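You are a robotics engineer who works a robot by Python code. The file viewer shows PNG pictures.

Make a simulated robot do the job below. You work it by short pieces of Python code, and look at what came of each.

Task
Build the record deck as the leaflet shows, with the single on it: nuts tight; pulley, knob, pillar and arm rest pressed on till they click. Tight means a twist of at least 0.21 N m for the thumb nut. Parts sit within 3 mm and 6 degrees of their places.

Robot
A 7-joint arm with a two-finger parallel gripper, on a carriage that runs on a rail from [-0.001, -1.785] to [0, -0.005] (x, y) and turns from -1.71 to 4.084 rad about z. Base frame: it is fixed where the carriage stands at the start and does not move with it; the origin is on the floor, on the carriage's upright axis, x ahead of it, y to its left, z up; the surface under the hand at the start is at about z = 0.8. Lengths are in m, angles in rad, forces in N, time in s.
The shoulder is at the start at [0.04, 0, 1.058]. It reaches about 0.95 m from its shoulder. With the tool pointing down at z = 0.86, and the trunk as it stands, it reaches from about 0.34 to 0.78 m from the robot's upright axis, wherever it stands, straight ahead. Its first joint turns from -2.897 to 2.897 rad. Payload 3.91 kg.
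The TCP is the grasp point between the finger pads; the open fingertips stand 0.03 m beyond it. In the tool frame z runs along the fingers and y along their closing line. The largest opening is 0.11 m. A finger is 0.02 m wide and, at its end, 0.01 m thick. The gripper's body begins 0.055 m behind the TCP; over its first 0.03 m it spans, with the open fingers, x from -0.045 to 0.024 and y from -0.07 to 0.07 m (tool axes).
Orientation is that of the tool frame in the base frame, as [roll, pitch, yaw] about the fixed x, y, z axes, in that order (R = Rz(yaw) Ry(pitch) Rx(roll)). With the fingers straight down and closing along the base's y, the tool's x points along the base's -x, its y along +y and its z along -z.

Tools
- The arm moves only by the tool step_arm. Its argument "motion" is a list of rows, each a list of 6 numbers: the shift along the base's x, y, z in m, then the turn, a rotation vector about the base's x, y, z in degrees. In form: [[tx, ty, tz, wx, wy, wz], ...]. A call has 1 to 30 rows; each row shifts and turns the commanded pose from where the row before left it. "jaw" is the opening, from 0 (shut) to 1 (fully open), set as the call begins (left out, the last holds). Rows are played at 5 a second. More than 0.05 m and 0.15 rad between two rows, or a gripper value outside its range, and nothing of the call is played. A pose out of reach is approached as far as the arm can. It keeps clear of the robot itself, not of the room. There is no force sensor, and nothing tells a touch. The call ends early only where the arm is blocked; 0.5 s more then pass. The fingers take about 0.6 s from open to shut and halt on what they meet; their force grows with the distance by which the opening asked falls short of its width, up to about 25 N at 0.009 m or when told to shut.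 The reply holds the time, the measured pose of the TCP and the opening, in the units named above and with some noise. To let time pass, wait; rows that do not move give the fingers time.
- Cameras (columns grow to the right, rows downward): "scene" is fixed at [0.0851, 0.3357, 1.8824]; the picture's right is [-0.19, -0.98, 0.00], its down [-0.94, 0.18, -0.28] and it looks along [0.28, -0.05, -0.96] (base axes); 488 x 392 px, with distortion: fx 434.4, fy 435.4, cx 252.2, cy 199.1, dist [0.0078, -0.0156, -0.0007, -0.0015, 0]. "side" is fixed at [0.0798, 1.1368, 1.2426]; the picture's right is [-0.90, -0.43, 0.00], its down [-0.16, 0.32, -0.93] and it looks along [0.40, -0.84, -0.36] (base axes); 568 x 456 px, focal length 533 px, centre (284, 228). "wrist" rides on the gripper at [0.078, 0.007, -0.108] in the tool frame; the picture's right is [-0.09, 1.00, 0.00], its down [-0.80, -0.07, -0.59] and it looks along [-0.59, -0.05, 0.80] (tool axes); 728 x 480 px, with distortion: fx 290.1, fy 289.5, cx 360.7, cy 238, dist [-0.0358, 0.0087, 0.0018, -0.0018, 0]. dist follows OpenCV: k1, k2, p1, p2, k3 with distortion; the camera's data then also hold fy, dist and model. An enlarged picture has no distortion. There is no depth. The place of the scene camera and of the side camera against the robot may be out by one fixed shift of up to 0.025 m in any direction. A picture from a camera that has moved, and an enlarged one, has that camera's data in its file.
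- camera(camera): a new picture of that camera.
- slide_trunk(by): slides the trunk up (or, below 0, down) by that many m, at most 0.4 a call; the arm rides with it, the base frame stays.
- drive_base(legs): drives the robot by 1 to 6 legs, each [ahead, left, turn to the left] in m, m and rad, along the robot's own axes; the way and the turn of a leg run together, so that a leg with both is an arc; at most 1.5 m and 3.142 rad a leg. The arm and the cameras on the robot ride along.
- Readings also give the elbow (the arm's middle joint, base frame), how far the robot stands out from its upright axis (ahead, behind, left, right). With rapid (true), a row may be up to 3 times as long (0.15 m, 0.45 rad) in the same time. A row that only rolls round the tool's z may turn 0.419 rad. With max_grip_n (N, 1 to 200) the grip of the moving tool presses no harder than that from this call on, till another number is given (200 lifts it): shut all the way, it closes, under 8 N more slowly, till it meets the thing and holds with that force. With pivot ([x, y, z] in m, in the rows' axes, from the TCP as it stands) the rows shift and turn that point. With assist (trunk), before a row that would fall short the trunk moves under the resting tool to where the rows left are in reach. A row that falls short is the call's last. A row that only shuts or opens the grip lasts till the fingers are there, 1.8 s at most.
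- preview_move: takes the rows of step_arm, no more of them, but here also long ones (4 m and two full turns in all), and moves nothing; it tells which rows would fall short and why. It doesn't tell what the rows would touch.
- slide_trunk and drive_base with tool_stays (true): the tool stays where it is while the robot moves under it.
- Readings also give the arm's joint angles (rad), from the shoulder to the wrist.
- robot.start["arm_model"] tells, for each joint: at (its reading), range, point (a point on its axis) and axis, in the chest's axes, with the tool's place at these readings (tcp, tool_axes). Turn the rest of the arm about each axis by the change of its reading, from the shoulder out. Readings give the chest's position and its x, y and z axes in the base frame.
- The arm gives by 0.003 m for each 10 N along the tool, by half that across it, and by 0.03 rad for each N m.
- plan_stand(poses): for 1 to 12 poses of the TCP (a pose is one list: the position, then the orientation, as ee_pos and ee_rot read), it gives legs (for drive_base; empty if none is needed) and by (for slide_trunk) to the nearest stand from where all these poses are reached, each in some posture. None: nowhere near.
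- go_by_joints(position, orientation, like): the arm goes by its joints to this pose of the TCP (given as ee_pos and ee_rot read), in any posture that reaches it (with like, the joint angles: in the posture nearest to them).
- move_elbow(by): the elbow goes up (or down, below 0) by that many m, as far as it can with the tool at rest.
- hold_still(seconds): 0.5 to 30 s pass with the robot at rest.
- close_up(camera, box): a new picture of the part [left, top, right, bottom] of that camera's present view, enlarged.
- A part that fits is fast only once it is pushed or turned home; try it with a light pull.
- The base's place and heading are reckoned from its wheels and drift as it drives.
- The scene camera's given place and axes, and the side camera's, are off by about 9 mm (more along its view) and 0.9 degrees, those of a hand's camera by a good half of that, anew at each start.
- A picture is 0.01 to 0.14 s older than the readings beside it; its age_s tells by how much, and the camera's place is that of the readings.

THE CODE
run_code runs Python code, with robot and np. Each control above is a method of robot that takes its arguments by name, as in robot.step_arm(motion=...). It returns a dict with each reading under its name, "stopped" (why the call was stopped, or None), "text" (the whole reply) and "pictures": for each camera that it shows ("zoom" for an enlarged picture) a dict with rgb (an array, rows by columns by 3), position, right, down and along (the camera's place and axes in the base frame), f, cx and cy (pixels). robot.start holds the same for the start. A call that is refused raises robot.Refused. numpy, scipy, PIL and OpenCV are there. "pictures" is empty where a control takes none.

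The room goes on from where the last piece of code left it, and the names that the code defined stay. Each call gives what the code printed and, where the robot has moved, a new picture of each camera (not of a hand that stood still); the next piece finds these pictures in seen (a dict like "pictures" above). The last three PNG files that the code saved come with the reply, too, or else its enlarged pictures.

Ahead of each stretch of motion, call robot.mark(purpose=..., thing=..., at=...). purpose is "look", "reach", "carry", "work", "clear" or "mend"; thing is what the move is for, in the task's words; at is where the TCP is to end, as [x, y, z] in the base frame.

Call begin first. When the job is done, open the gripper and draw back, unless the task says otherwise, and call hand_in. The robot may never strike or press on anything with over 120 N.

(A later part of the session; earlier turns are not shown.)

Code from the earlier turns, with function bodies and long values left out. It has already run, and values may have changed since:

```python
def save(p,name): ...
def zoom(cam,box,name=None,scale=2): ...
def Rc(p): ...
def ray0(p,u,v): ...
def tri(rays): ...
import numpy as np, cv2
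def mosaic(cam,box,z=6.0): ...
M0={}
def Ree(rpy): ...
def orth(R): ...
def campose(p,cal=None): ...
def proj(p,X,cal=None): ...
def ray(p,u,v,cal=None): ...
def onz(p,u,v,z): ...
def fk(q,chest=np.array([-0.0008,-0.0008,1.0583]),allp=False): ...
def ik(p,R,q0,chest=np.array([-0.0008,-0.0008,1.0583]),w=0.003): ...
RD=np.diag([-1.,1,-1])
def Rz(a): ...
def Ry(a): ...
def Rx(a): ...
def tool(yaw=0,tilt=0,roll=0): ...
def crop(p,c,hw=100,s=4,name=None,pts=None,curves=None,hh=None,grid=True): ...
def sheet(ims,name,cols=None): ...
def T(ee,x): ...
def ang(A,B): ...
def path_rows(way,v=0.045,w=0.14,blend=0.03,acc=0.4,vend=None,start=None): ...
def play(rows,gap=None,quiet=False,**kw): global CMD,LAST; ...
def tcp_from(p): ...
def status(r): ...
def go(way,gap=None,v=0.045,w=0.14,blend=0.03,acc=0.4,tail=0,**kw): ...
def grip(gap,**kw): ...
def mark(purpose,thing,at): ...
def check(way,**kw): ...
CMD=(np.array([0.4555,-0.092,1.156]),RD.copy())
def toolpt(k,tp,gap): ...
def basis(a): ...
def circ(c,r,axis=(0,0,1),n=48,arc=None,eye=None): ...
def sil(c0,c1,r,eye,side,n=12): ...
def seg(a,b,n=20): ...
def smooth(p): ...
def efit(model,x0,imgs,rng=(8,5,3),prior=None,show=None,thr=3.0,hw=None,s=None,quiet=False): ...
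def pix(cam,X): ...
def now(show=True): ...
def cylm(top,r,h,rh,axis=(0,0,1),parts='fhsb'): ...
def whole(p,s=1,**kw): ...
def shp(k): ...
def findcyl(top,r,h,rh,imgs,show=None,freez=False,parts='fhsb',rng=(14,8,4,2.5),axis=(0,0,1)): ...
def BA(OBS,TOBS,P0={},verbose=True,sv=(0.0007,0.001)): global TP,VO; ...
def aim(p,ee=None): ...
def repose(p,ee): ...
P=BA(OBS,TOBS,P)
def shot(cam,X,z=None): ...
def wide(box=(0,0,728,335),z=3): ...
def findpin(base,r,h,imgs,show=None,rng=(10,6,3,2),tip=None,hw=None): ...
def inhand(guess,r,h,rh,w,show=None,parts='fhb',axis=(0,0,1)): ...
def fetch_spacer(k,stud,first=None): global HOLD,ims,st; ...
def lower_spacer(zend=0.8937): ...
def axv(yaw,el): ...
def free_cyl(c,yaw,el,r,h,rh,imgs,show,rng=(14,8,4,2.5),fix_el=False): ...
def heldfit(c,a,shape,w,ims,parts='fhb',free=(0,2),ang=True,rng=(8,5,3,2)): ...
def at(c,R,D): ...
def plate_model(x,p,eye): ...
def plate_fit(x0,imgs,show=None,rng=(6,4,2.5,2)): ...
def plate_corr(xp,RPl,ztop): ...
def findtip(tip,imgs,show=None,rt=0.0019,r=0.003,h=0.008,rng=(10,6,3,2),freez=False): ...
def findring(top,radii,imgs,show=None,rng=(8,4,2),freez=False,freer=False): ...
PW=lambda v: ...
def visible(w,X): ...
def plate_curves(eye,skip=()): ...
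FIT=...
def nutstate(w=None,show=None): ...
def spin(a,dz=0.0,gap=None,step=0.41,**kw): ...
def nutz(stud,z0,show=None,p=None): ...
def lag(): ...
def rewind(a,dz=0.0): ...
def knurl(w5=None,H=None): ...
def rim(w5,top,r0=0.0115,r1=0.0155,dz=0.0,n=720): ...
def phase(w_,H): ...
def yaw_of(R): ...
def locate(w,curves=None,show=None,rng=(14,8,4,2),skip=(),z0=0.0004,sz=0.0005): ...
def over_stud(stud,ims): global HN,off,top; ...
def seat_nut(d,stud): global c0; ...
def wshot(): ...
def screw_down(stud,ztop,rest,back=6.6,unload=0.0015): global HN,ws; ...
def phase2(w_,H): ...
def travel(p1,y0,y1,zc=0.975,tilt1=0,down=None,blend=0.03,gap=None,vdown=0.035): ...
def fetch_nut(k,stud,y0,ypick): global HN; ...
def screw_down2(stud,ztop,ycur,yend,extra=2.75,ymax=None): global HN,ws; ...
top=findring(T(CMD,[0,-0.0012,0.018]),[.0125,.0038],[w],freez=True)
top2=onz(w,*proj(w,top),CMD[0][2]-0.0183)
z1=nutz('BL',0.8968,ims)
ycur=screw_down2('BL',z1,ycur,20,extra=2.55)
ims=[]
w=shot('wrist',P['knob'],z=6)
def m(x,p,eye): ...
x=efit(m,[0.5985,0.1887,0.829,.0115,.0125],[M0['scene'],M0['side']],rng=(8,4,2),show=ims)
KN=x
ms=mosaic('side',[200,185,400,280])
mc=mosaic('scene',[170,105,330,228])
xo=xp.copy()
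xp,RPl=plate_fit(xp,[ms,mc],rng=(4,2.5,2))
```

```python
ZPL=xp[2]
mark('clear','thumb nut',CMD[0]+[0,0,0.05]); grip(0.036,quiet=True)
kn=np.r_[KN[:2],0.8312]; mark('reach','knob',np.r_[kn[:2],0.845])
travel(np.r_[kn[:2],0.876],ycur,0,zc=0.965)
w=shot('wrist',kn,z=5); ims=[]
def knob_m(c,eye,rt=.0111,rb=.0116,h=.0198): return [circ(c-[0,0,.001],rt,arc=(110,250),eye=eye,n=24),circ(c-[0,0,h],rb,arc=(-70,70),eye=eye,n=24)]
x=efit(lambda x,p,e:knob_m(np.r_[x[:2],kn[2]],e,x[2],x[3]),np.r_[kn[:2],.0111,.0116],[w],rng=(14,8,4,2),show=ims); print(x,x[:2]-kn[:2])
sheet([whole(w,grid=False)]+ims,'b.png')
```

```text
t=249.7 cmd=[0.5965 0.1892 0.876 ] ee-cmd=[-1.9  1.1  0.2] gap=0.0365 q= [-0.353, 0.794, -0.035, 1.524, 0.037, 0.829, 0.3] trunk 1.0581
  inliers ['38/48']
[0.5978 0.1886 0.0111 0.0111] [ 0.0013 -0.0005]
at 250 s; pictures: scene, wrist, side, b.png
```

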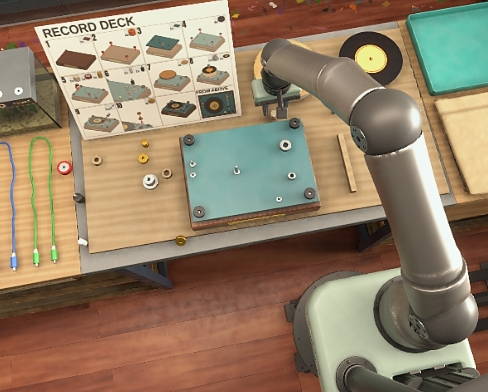

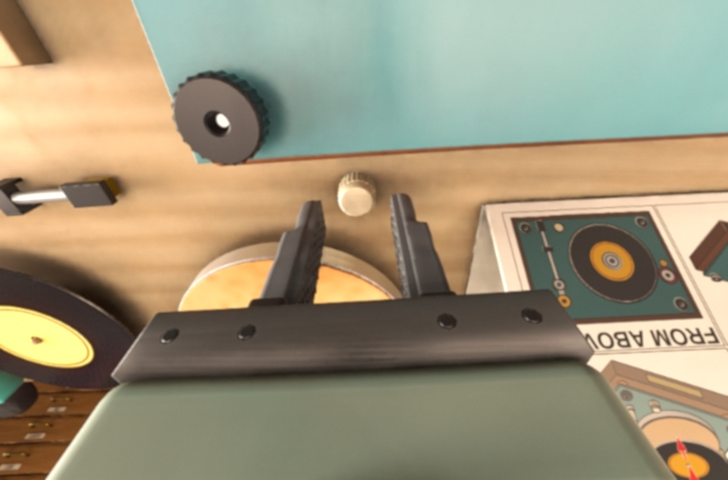

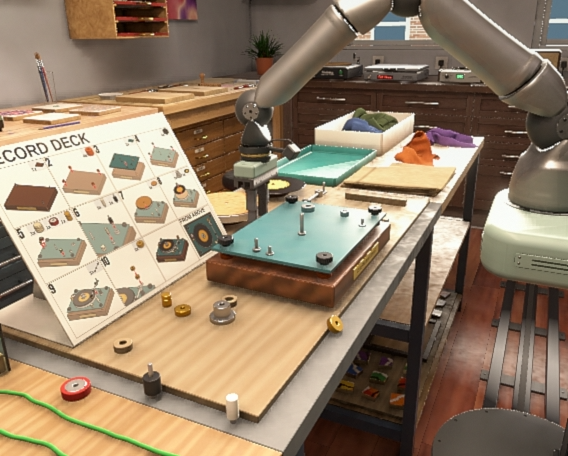

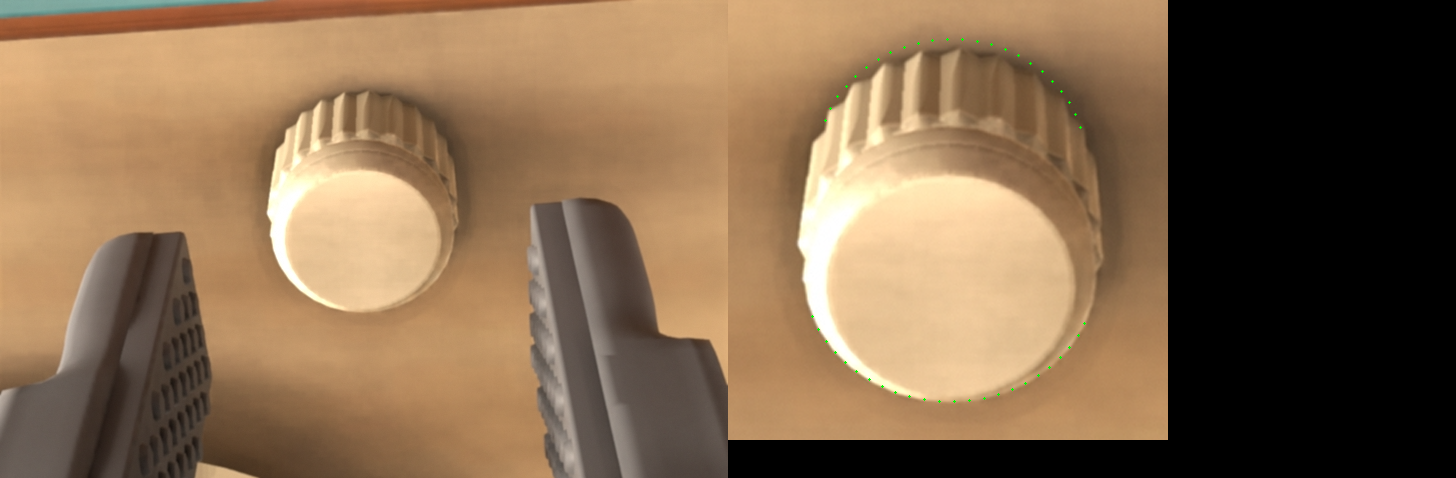

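```python
x=efit(lambda x,p,e:[circ(np.r_[x[:2],0.8312],x[2],n=48)],[0.599,0.1886,.0093],[w],rng=(8,4,2)); print(x)
g=np.array([0.5991,0.1887,0.845]); go([(g,RD)],v=0.02,quiet=True); r=grip(0.0); assert 0.02<r['finger_gap']<0.026
w0=shot('wrist',kn,z=6)
pk=PW(np.r_[FIT['colK'][0],0.0141]); print(pk)
mark('carry','knob',np.r_[pk[:2],ZPL+0.0033+0.0337])
go([(np.r_[g[:2],0.975],RD),(np.r_[pk[:2],0.975],RD),(np.r_[pk[:2],pk[2]+0.0337+0.024],RD)],blend=[0.035,0.02])
w=shot('wrist',T(CMD,[0,0,.04]),z=5); ims=[]; big=[]; off=locate(wide(),show=big)
sA=shot('side',pk+[0,0,.02])
ims.append(whole(w,grid=True,curves=[proj(w,circ(pk-off,.0019))]))
ims.append(crop(sA,proj(sA,pk+[0,0,.018]),hw=120,s=3))
sheet(ims,'b.png'); big[0].save('c.png')
```

```text
inliers ['22/48']
[0.5986 0.1888 0.0096]
t=251.4 cmd=[0.5991 0.1887 0.845 ] ee-cmd=[-1.6  0.9  0.5] gap=0.0227 q= [-0.349, 0.85, -0.033, 1.517, 0.038, 0.778, 0.298] trunk 1.0581
[0.3517 0.2291 0.893 ]
t=254.2 cmd=[0.3517 0.2291 0.9507] ee-cmd=[-2.1  0.5 -0.3] gap=0.0227 q= [-0.616, 0.258, 0.021, 2.217, -0.005, 0.668, 0.639] trunk 1.0581
  inliers ['171/252']
  hand off by mm [-1.59  0.38  0.37]
at 254 s; pictures: scene, wrist, side, b.png, c.png
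```

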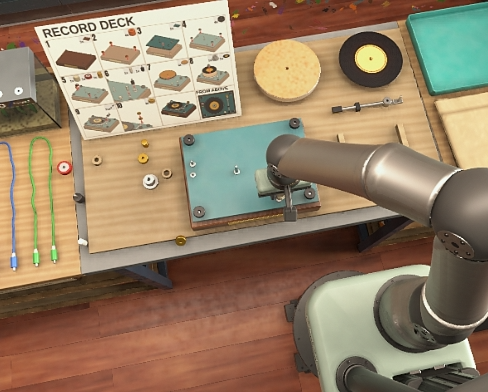

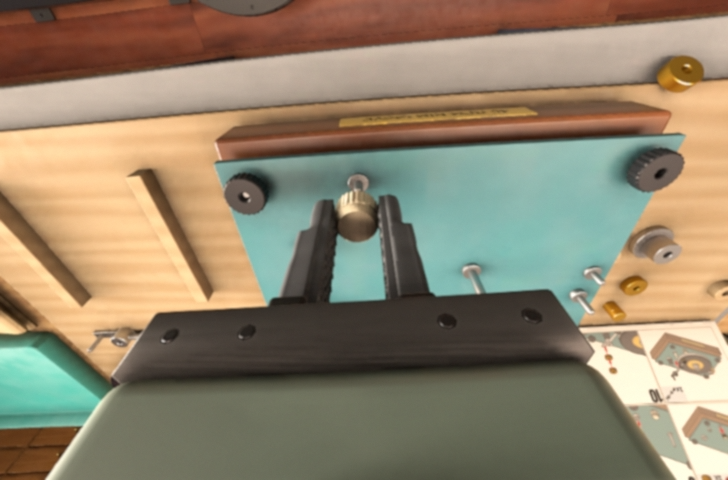

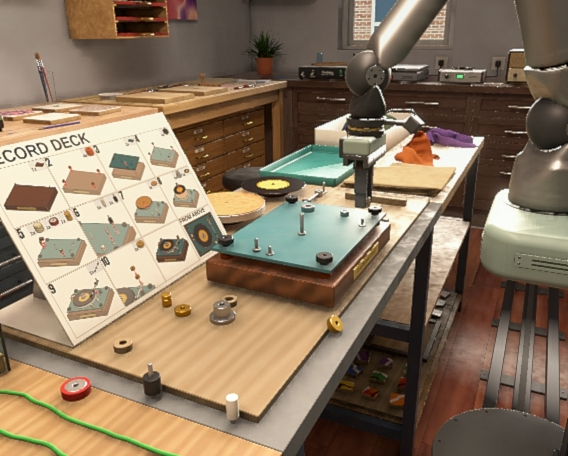

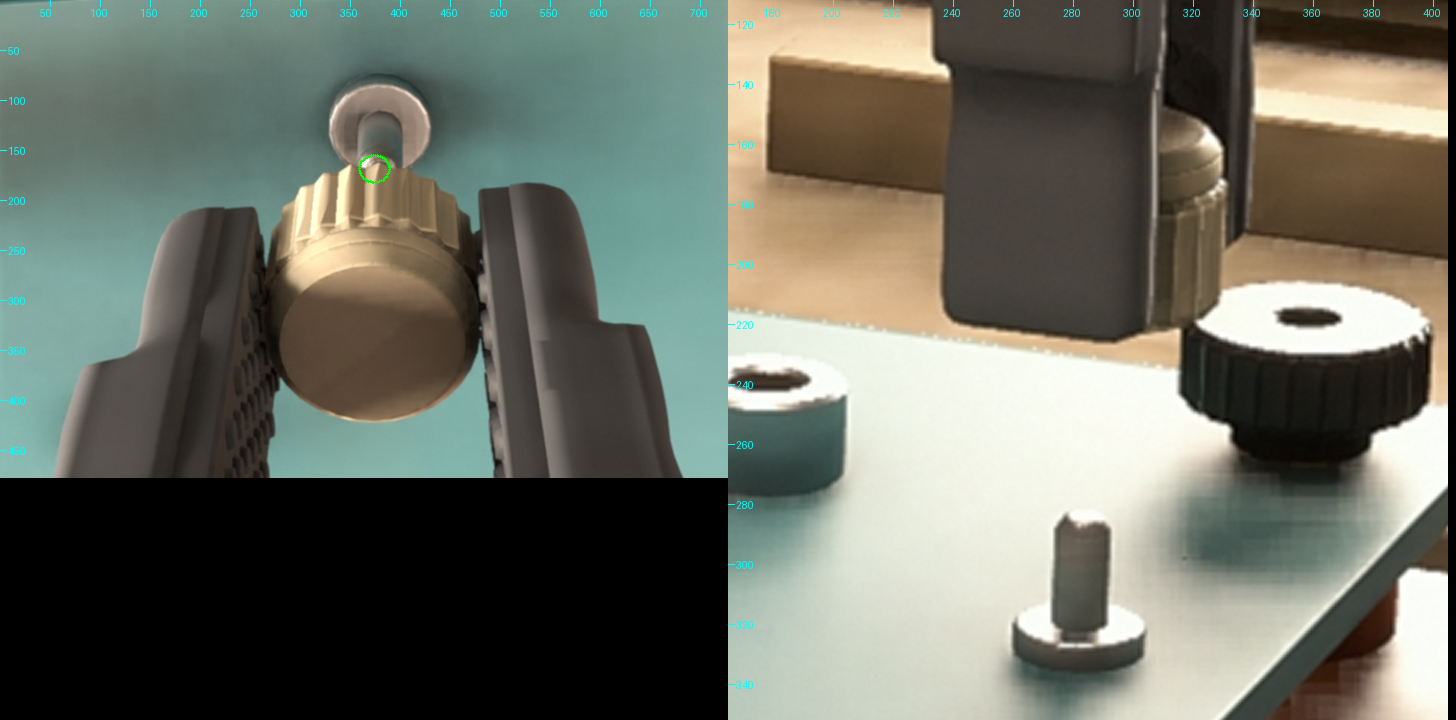

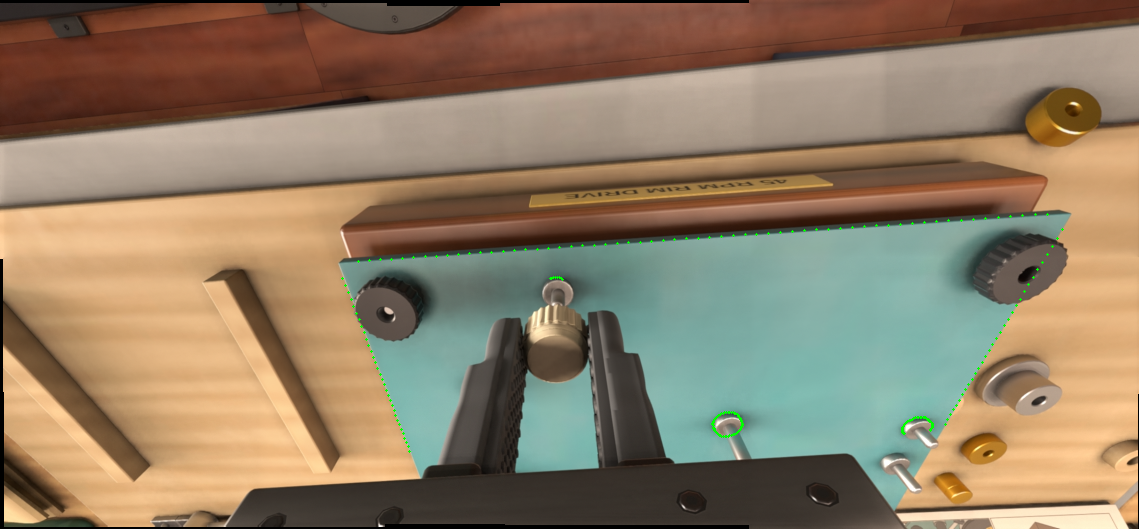

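```python
ims=[]
col=findring(PW(np.r_[FIT['colK'][0],0.0033])-off,[.0066],[w],ims,rng=(6,3,2),freer=True)
zb=CMD[0][2]-0.0345
b=onz(w,377,162,zb); print('knob axis from the teeth',b+[0.012,0,0]-CMD[0])
for zt in (0.0140,0.0130,0.012):
    x=efit(lambda x,p,e:[circ(np.r_[x[:2],CMD[0][2]-zt],x[2],n=48)],np.r_[CMD[0][:2]+[-.0005,0],.0096],[w],rng=(8,4,2),show=ims if zt==0.013 else None); print(zt,x[:2]-CMD[0][:2],x[2])
for dx in (-0.001,0.0):
    kc=CMD[0]+off+[dx,0,-0.0345]; ims.append(crop(sA,proj(sA,kc+[0,0,.005]),hw=55,s=4,curves=[proj(sA,np.vstack(cylm(None,.012,.0145,0)(kc+[0,0,.0145],campose(sA)[0])))]))
print('pin-TCP',(col-CMD[0])*1e3)
sheet(ims,'b.png')
```

```text
inliers ['29/36']
  ring [0.353  0.2292 0.8818] shift mm [-0.23  0.54  0.  ] [0.0068]
knob axis from the teeth [ 0.0009  0.0013 -0.0345]
  inliers ['42/48']
0.014 [-0.0007 -0.    ] 0.009465504721639331
  inliers ['42/48']
0.013 [-0.0014  0.0001] 0.009388491761436645
  inliers ['37/48']
0.012 [-0.0019  0.0002] 0.009416483711206252
pin-TCP [  1.3636   0.1563 -68.8673]
at 254 s; pictures: b.png
```

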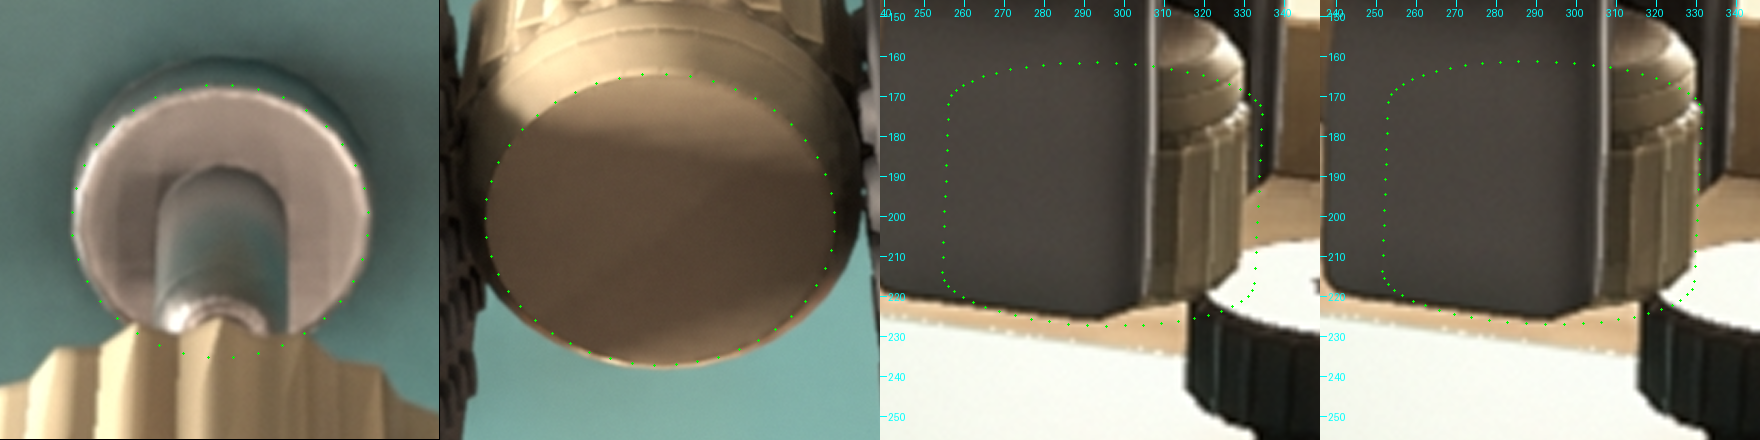

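```python
xy=CMD[0][:2]+[0.00175,0.00015]
go([(np.r_[xy,0.934],RD,0.014),(np.r_[xy,0.9135],RD,0.005)],blend=0.004)
mark('work','knob',np.r_[xy,0.916])
def press_view(pt,name=None,hw=70):
    s_=shot('side',pt+[0,0,.01]); return crop(s_,proj(s_,pt),hw=hw,s=350/hw)
v1=press_view(pk); w=shot('wrist',T(CMD,[0,0,.02]),z=6)
x=efit(lambda x,p,e:[circ(np.r_[x[:2],CMD[0][2]-0.014],.00946,n=48)],CMD[0][:2]+[-.0007,0],[w],rng=(8,4,2)); print('in hand',x-CMD[0][:2])
sheet([v1,whole(w,grid=False)],'b.png')
```

```text
t=255.6 cmd=[0.3534 0.2292 0.9135] ee-cmd=[-2.1  1.1  1.3] gap=0.023 q= [-0.616, 0.342, 0.021, 2.234, -0.007, 0.571, 0.641] trunk 1.058
  inliers ['9/48']
in hand [-0.0001  0.0001]
at 256 s; pictures: scene, wrist, side, b.png
```

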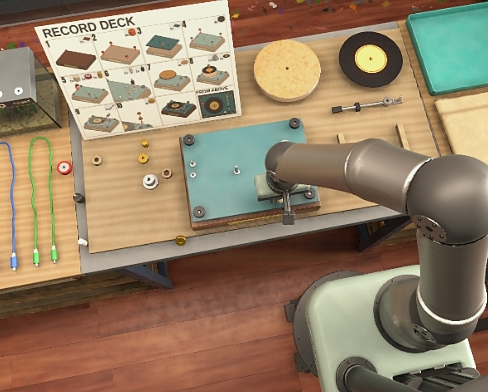

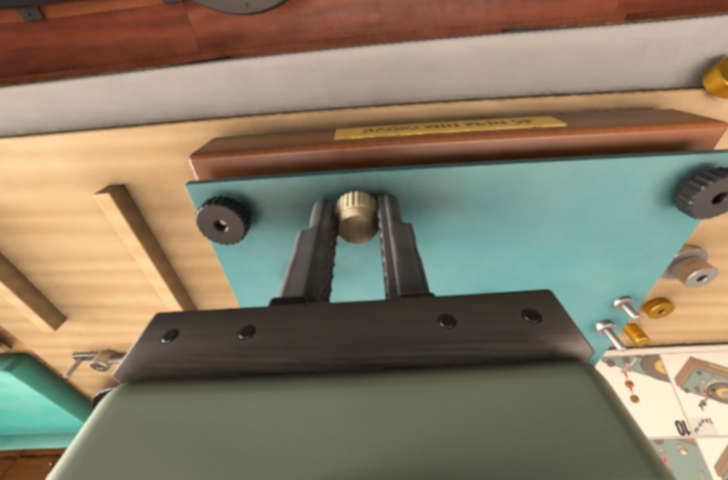

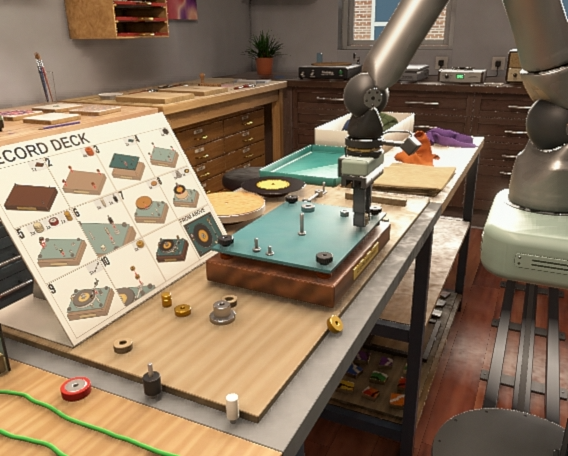

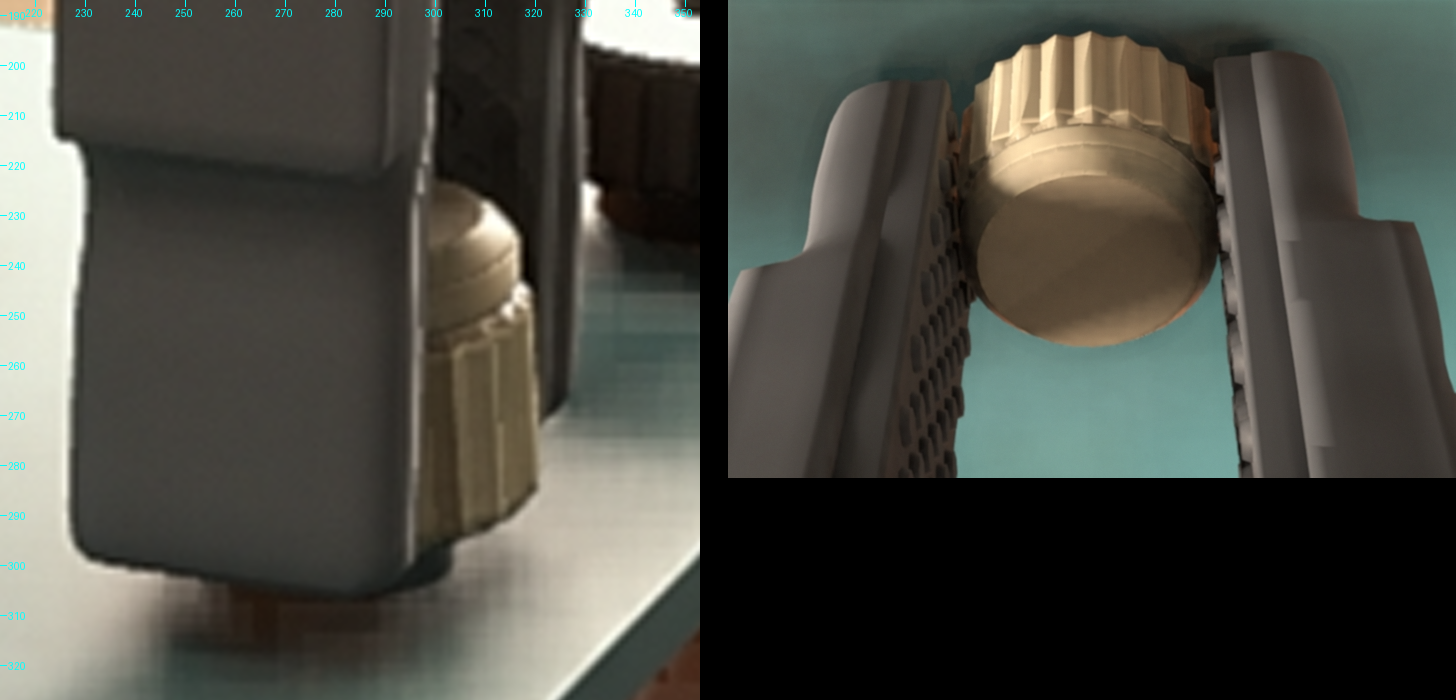

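```python
go([(CMD[0]+[-0.0006,0,-0.0045],RD)],v=0.002)
v2=press_view(pk); w2=shot('wrist',T(CMD,[0,0,.02]),z=6)
sheet([v2,whole(w2,grid=False)],'b.png')
```

```text
t=256.7 cmd=[0.3528 0.2292 0.909 ] ee-cmd=[-0.7 -0.   4.4] gap=0.0229 q= [-0.618, 0.346, 0.019, 2.236, -0.009, 0.564, 0.644] trunk 1.0582
at 257 s; pictures: scene, wrist, side, b.png
```

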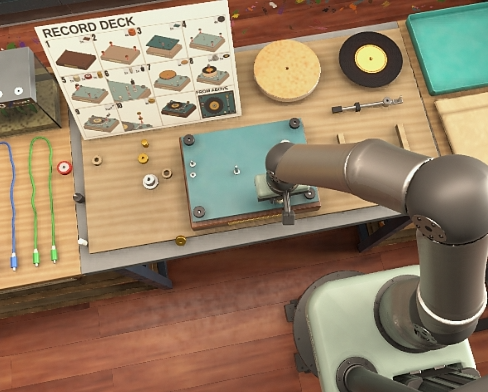

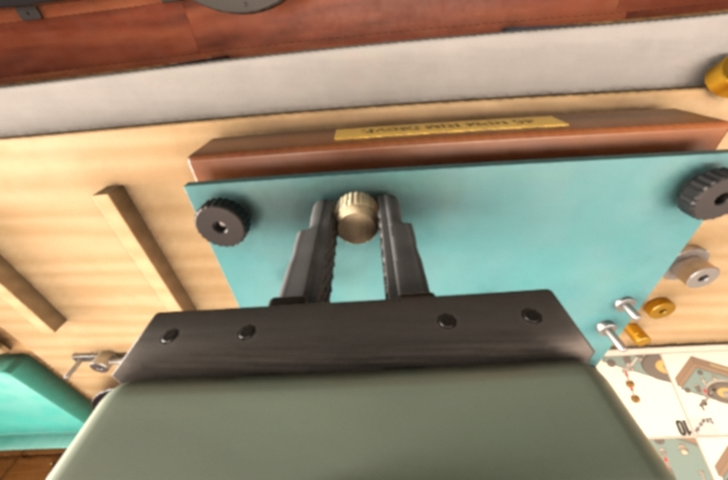

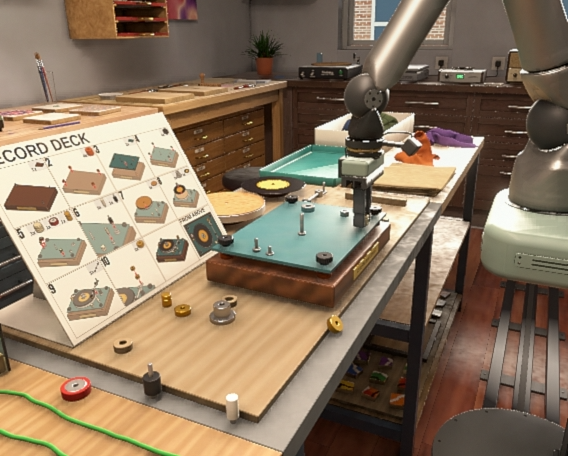

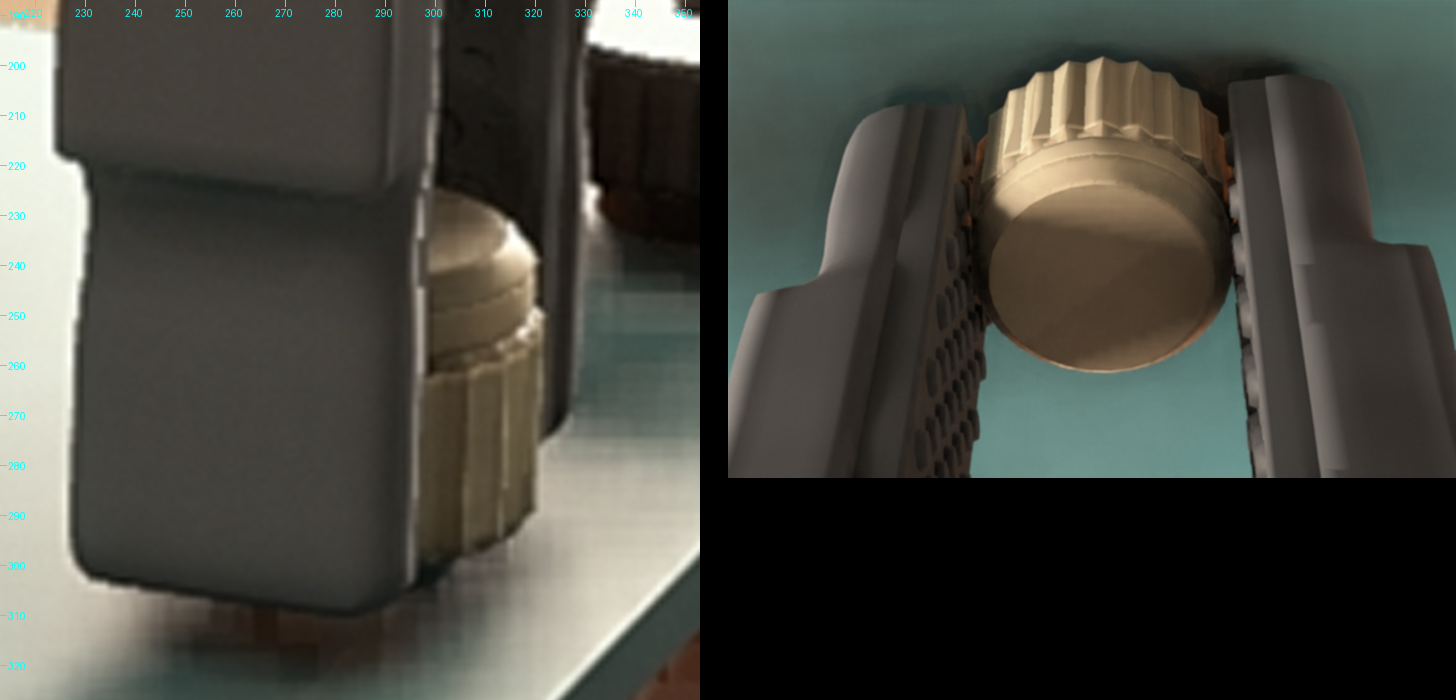

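```python
go([(np.r_[CMD[0][:2],0.9158],RD)],v=0.003)
v3=press_view(pk)
sheet([v2,v3],'b.png')
```

```text
t=257.8 cmd=[0.3528 0.2292 0.9158] ee-cmd=[-0.7 -0.  -2.5] gap=0.0229 q= [-0.618, 0.342, 0.019, 2.238, -0.009, 0.565, 0.644] trunk 1.0577
at 258 s; pictures: scene, wrist, side, b.png
```

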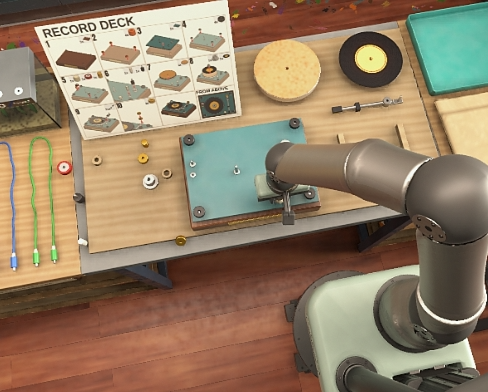

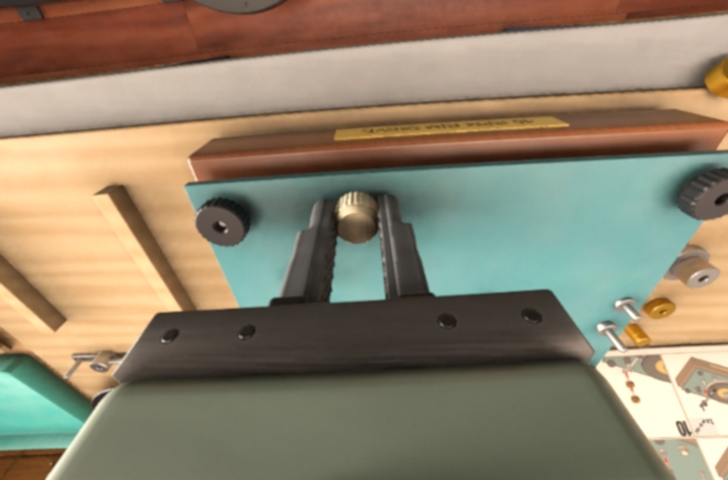

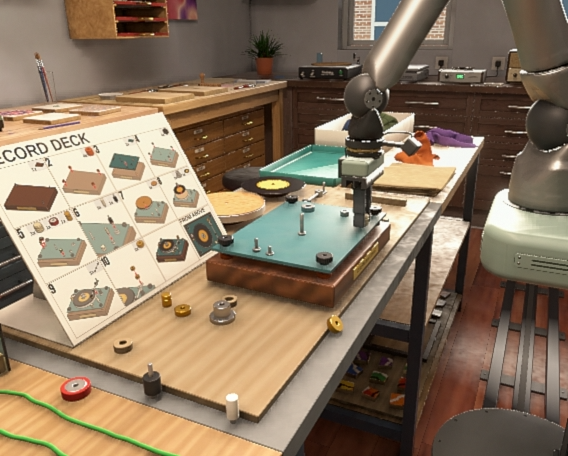

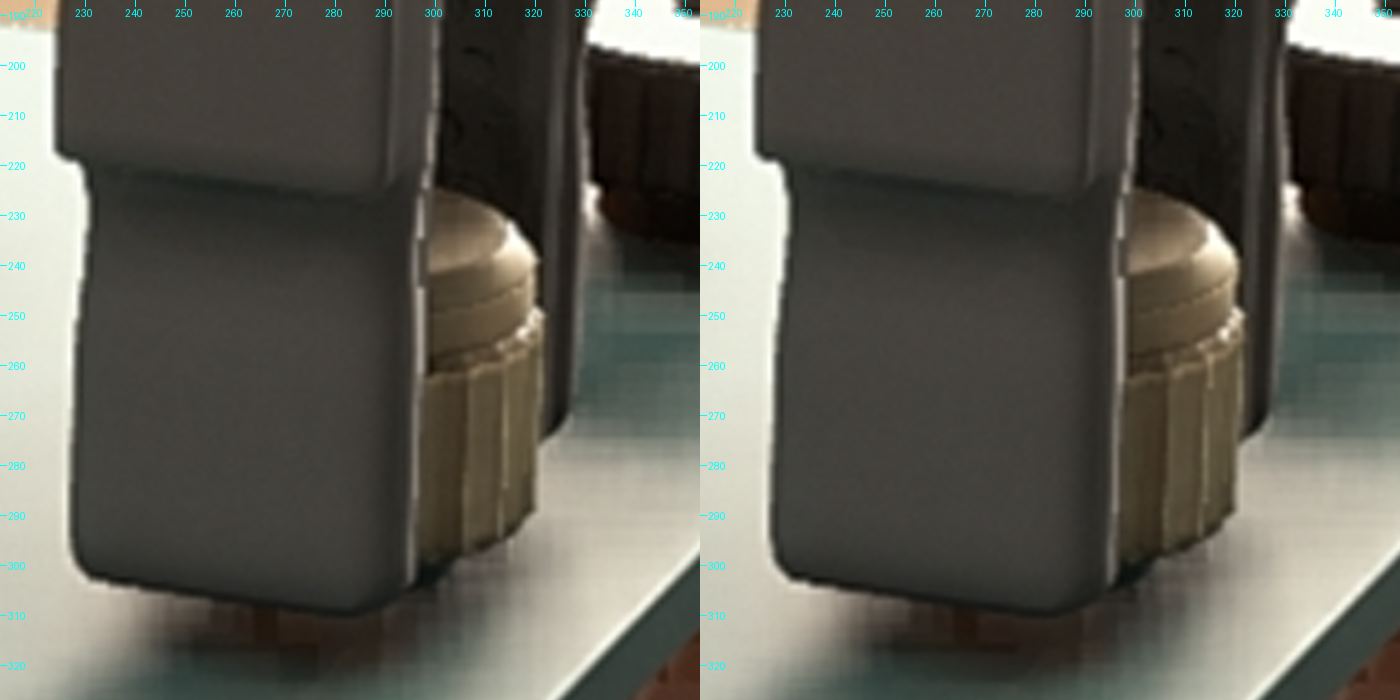

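```python
ims=[]; pu=findcyl(np.r_[P['pulley'][:2],0.8325],.0078,.0215,0,[M0['scene'],M0['side']],ims,freez=True,rng=(5,3,2))
Rg=tool(15,20); DP=np.array([0.002,0,0.025]); cp=np.r_[pu[:2],0.8112+0.0097]
pg=cp-Rg@DP; pre=pg-Rg[:,2]*0.034
way=[(np.r_[CMD[0][:2],0.975],RD),(pg-Rg[:,2]*0.135,Rg),(pre,Rg,0.03)]
check(way+[(pg,Rg)])
mark('clear','knob',CMD[0]+[0,0,0.05]); grip(0.034,quiet=True)
mark('reach','pulley',pg); go(way,blend=0.025,gap=0.03)
w=shot('wrist',pu,z=5); c=findcyl(pu,.0078,pu[2]-0.8112,0,[w],ims)
sdp=shot('side',pu+[0,0,.015]); tp=[[sx*.0092,sy*.015,.03] for sx in(-1,1) for sy in (-1,1)]
sheet([whole(w,grid=False),whole(sdp,grid=False,pts=proj(sdp,T(CMD,tp)))]+ims[1:],'b.png',2)
```

```text
inliers ['66/72', '48/72']
  found [0.5796 0.5355 0.8332] shift mm [0.03 0.55 0.72]
15 rows: every row is in reach
t=261.6 cmd=[0.5619 0.5307 0.877 ] ee-cmd=[-1.5  0.4 -1. ] gap=0.0296 q= [-0.86, 1.063, -0.028, 1.011, -0.236, 0.787, 0.728] trunk 1.0577
  inliers ['52/72']
  found [0.581  0.5358 0.8332] shift mm [1.38 0.31 0.  ]
at 262 s; pictures: scene, wrist, side, b.png
```

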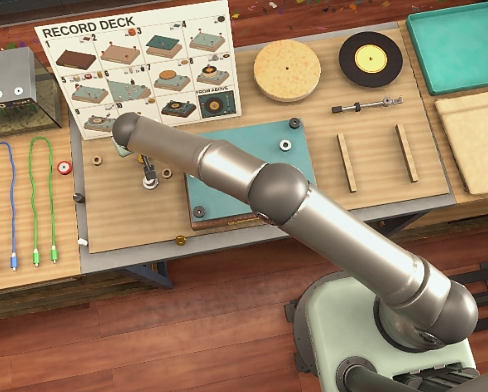

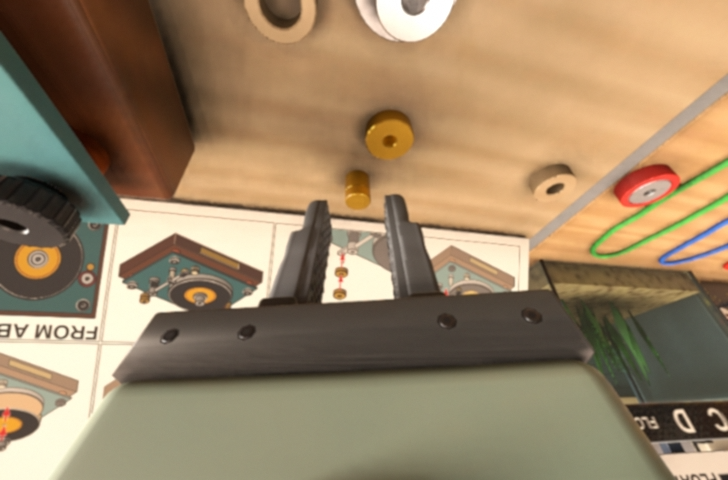

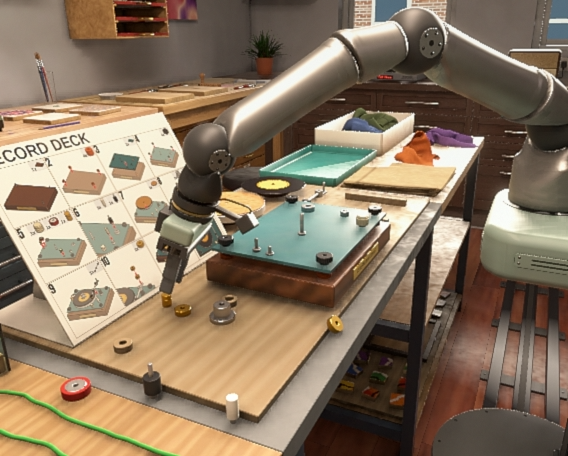

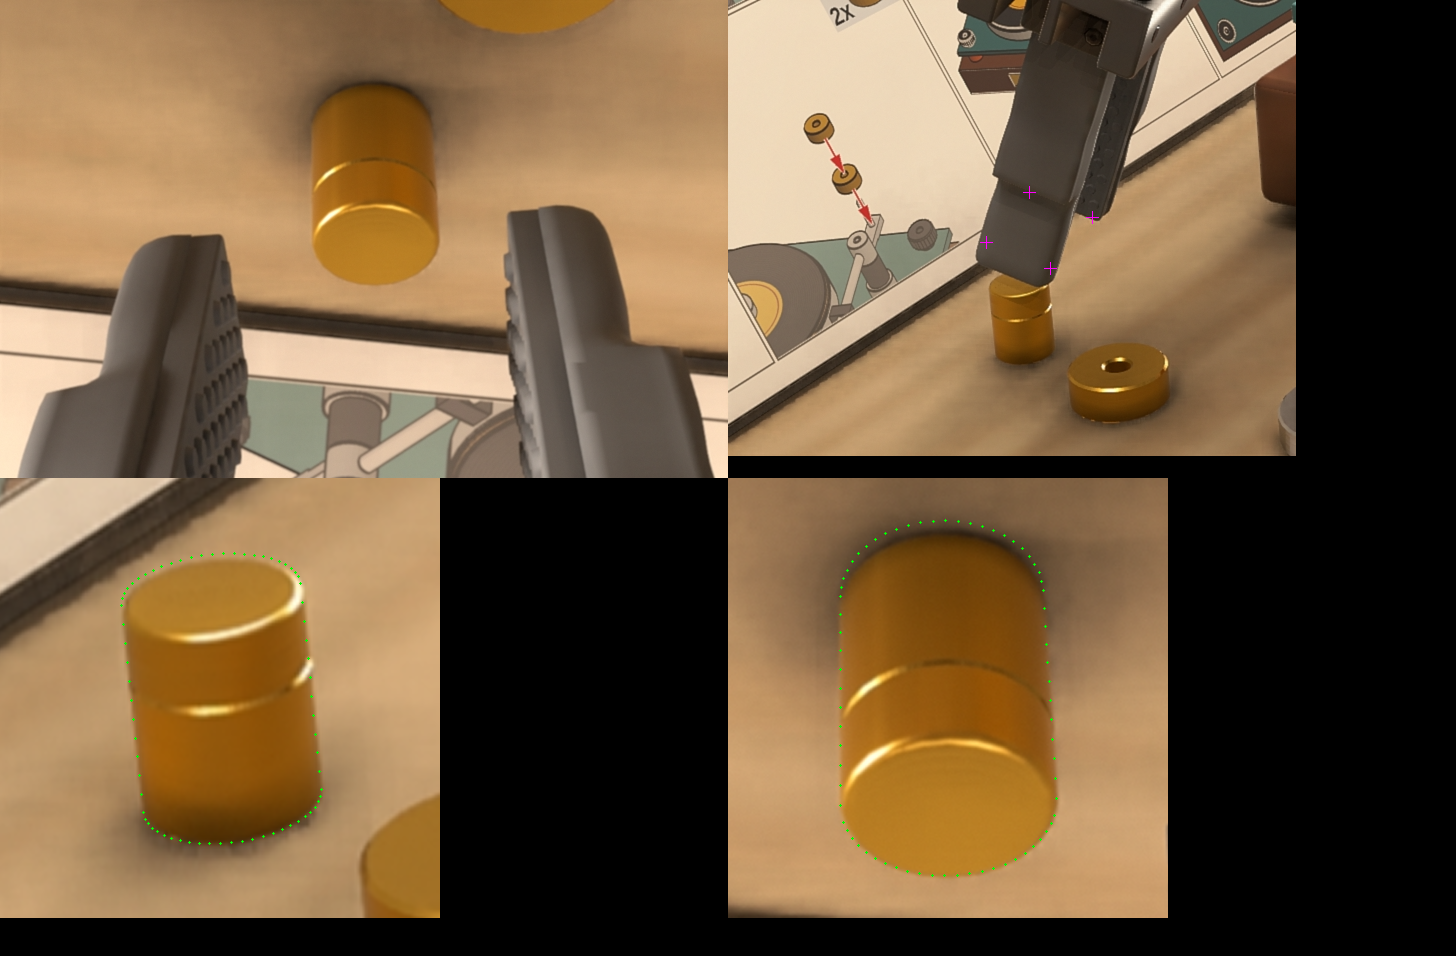

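```python
cp=np.r_[c[:2]+[0.0003,0],0.8112+0.0097]; pg=cp-Rg@DP
go([(pg,Rg)],v=0.015,quiet=True); r=grip(0.0); assert 0.012<r['finger_gap']<0.018
w=shot('wrist',pu,z=6); ims=[]
c2=findcyl(np.r_[c[:2],0.8325],.0077,.0205,0,[w],ims,parts='fb',rng=(10,6,3,2)); HP=Rg.T@(c2-CMD[0]); print(HP)
pp=PW(np.r_[FIT['colP'][0],0.0145]); Rp=tool(-5,20); print(pp)
mark('carry','pulley',at(np.r_[pp[:2],ZPL+0.0034+0.0213],Rp,HP)[0])
go([at(np.r_[c2[:2]+[-.012,-.003],0.955],Rg,HP),at(np.r_[pp[:2],0.955],Rp,HP),at(np.r_[pp[:2],pp[2]+0.0213+0.012],Rp,HP)],blend=[0.04,0.015])
w=shot('wrist',T(CMD,[0,0,.035]),z=6); big=[]; off=locate(wide(),show=big)
top=findcyl(T(CMD,HP),.0077,.0205,0,[w],ims,parts='fb',rng=(6,3,2))
col=findring(PW(np.r_[FIT['colP'][0],0.0034])-off,[.0067],[w],ims,rng=(8,4,2)); print('need',(col-top)*1e3)
sA=shot('side',pp+[0,0,.02])
ims.append(crop(sA,proj(sA,pp+[0,0,.010]),hw=90,s=4,curves=[proj(sA,np.vstack(cylm(None,.0079,.0213,0)(top+off,campose(sA)[0])+[circ(pp,.0019)]))]))
sheet(ims[:3],'b.png'); ims[3].save('a.png'); whole(w,grid=False,name='c.png');
```

```text
t=263.6 cmd=[0.5749 0.534  0.8451] ee-cmd=[-2.3 -0.5 -0.7] gap=0.015 q= [-0.848, 1.147, -0.026, 0.932, -0.232, 0.78, 0.717] trunk 1.0577
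  inliers ['21/48']
  found [0.5808 0.5357 0.8325] shift mm [-0.16 -0.1   0.  ]
[-0.0015  0.      0.0139]
[0.4497 0.4207 0.8934]
t=265.9 cmd=[0.4436 0.4212 0.9393] ee-cmd=[-2.5  0.4 -1.1] gap=0.015 q= [-1.072, 0.627, -0.218, 1.695, -0.276, 0.658, 1.192] trunk 1.0577
  inliers ['137/296']
  hand off by mm [-1.18 -1.2   0.71]
  inliers ['30/48']
  found [0.4499 0.4206 0.9267] shift mm [ 0.14 -0.09  0.  ]
  inliers ['12/36']
  ring [0.4525 0.4214 0.8816] shift mm [ 1.61 -0.45  0.  ] []
need [  2.6562   0.8396 -45.1092]
at 266 s; pictures: scene, wrist, side, b.png, a.png, c.png
```

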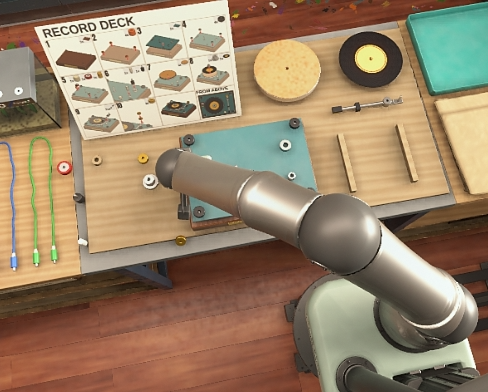

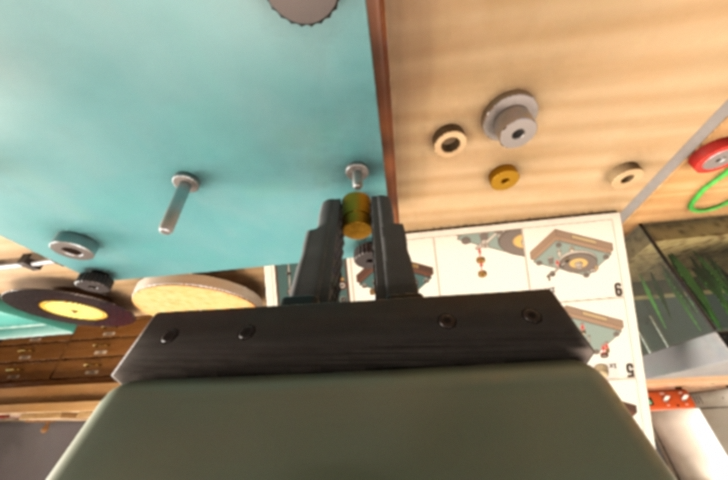

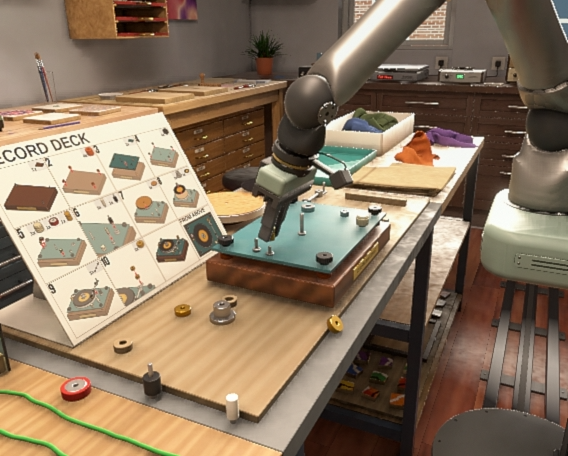

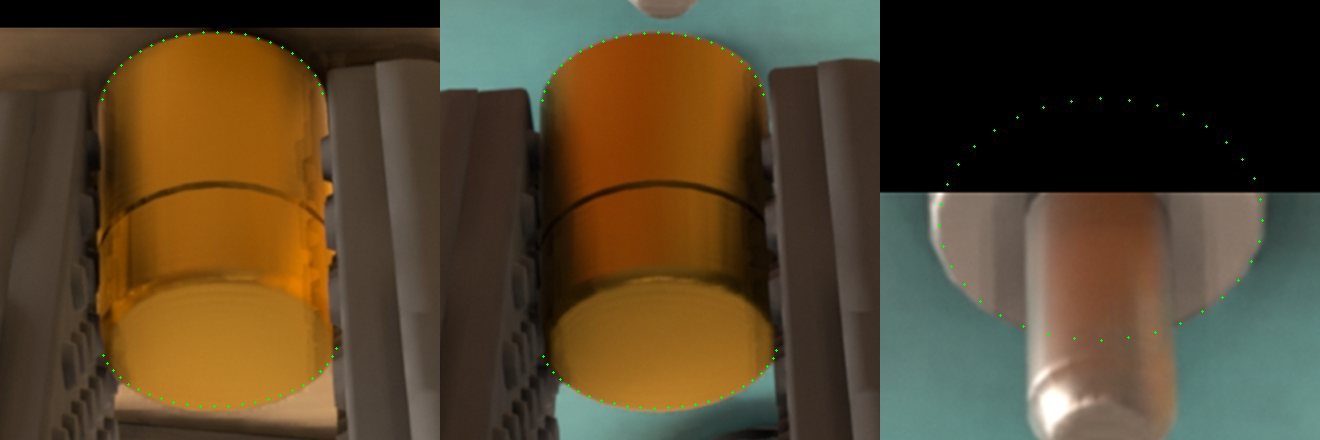

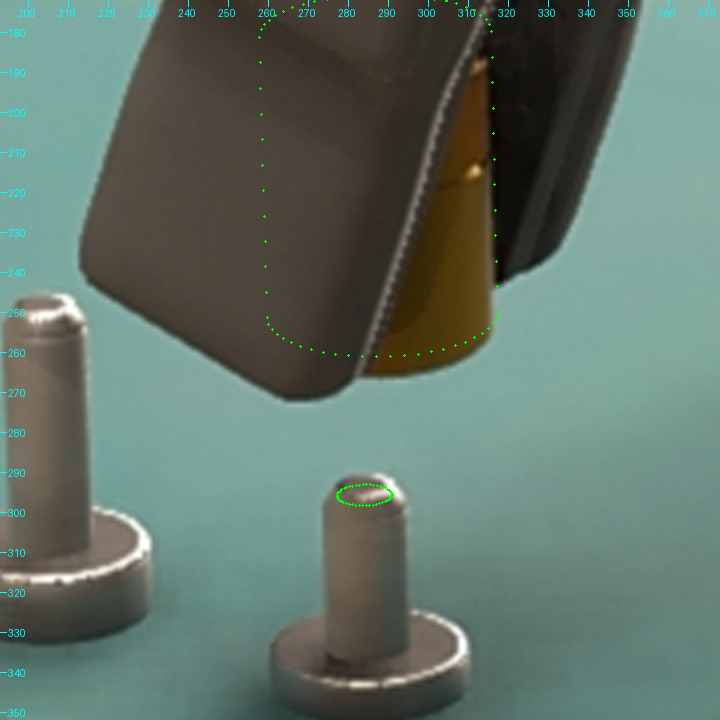

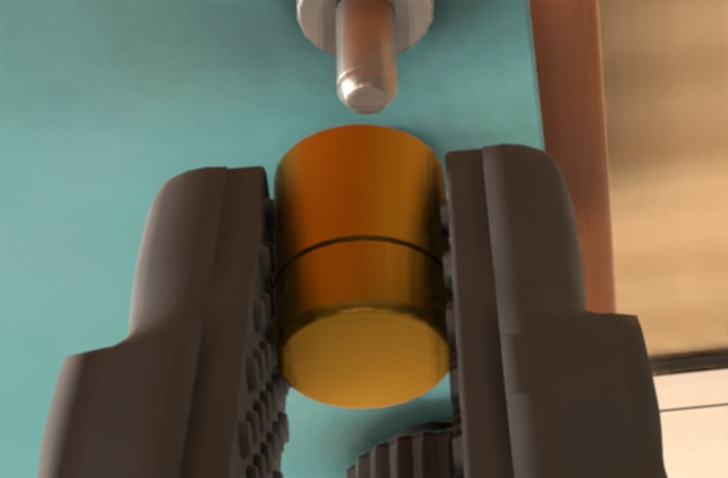

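```python
p0=CMD[0]+[0.0008,0.0010,0]
go([(p0+[0,0,-0.007],Rp,0.007),(p0+[0,0,-0.0225],Rp,0.005)],blend=0.003)
v1=press_view(pp); assert LAST['ee_pos'][2]-CMD[0][2]<0.004
mark('work','pulley',p0+[0,0,-0.0225])
go([(p0+[0.0003,0,-0.028],Rp)],v=0.002)
v2=press_view(pp); w2=shot('wrist',T(CMD,[0,0,.02]),z=6); top2=findcyl(T(CMD,HP),.0077,.0205,0,[w2],parts='fb',rng=(12,6,3,2))
sheet([v1,v2],'b.png')
```

```text
t=267.1 cmd=[0.4444 0.4222 0.9168] ee-cmd=[-1.1  0.5 -0.6] gap=0.015 q= [-1.075, 0.665, -0.222, 1.7, -0.278, 0.614, 1.206] trunk 1.0577
t=268.2 cmd=[0.4447 0.4222 0.9113] ee-cmd=[-2.1  0.   4.5] gap=0.015 q= [-1.075, 0.668, -0.223, 1.7, -0.278, 0.613, 1.208] trunk 1.0578
  inliers ['29/48']
  found [0.4509 0.4216 0.8987] shift mm [ 0.11 -0.08  0.  ]
at 268 s; pictures: scene, wrist, side, b.png
```

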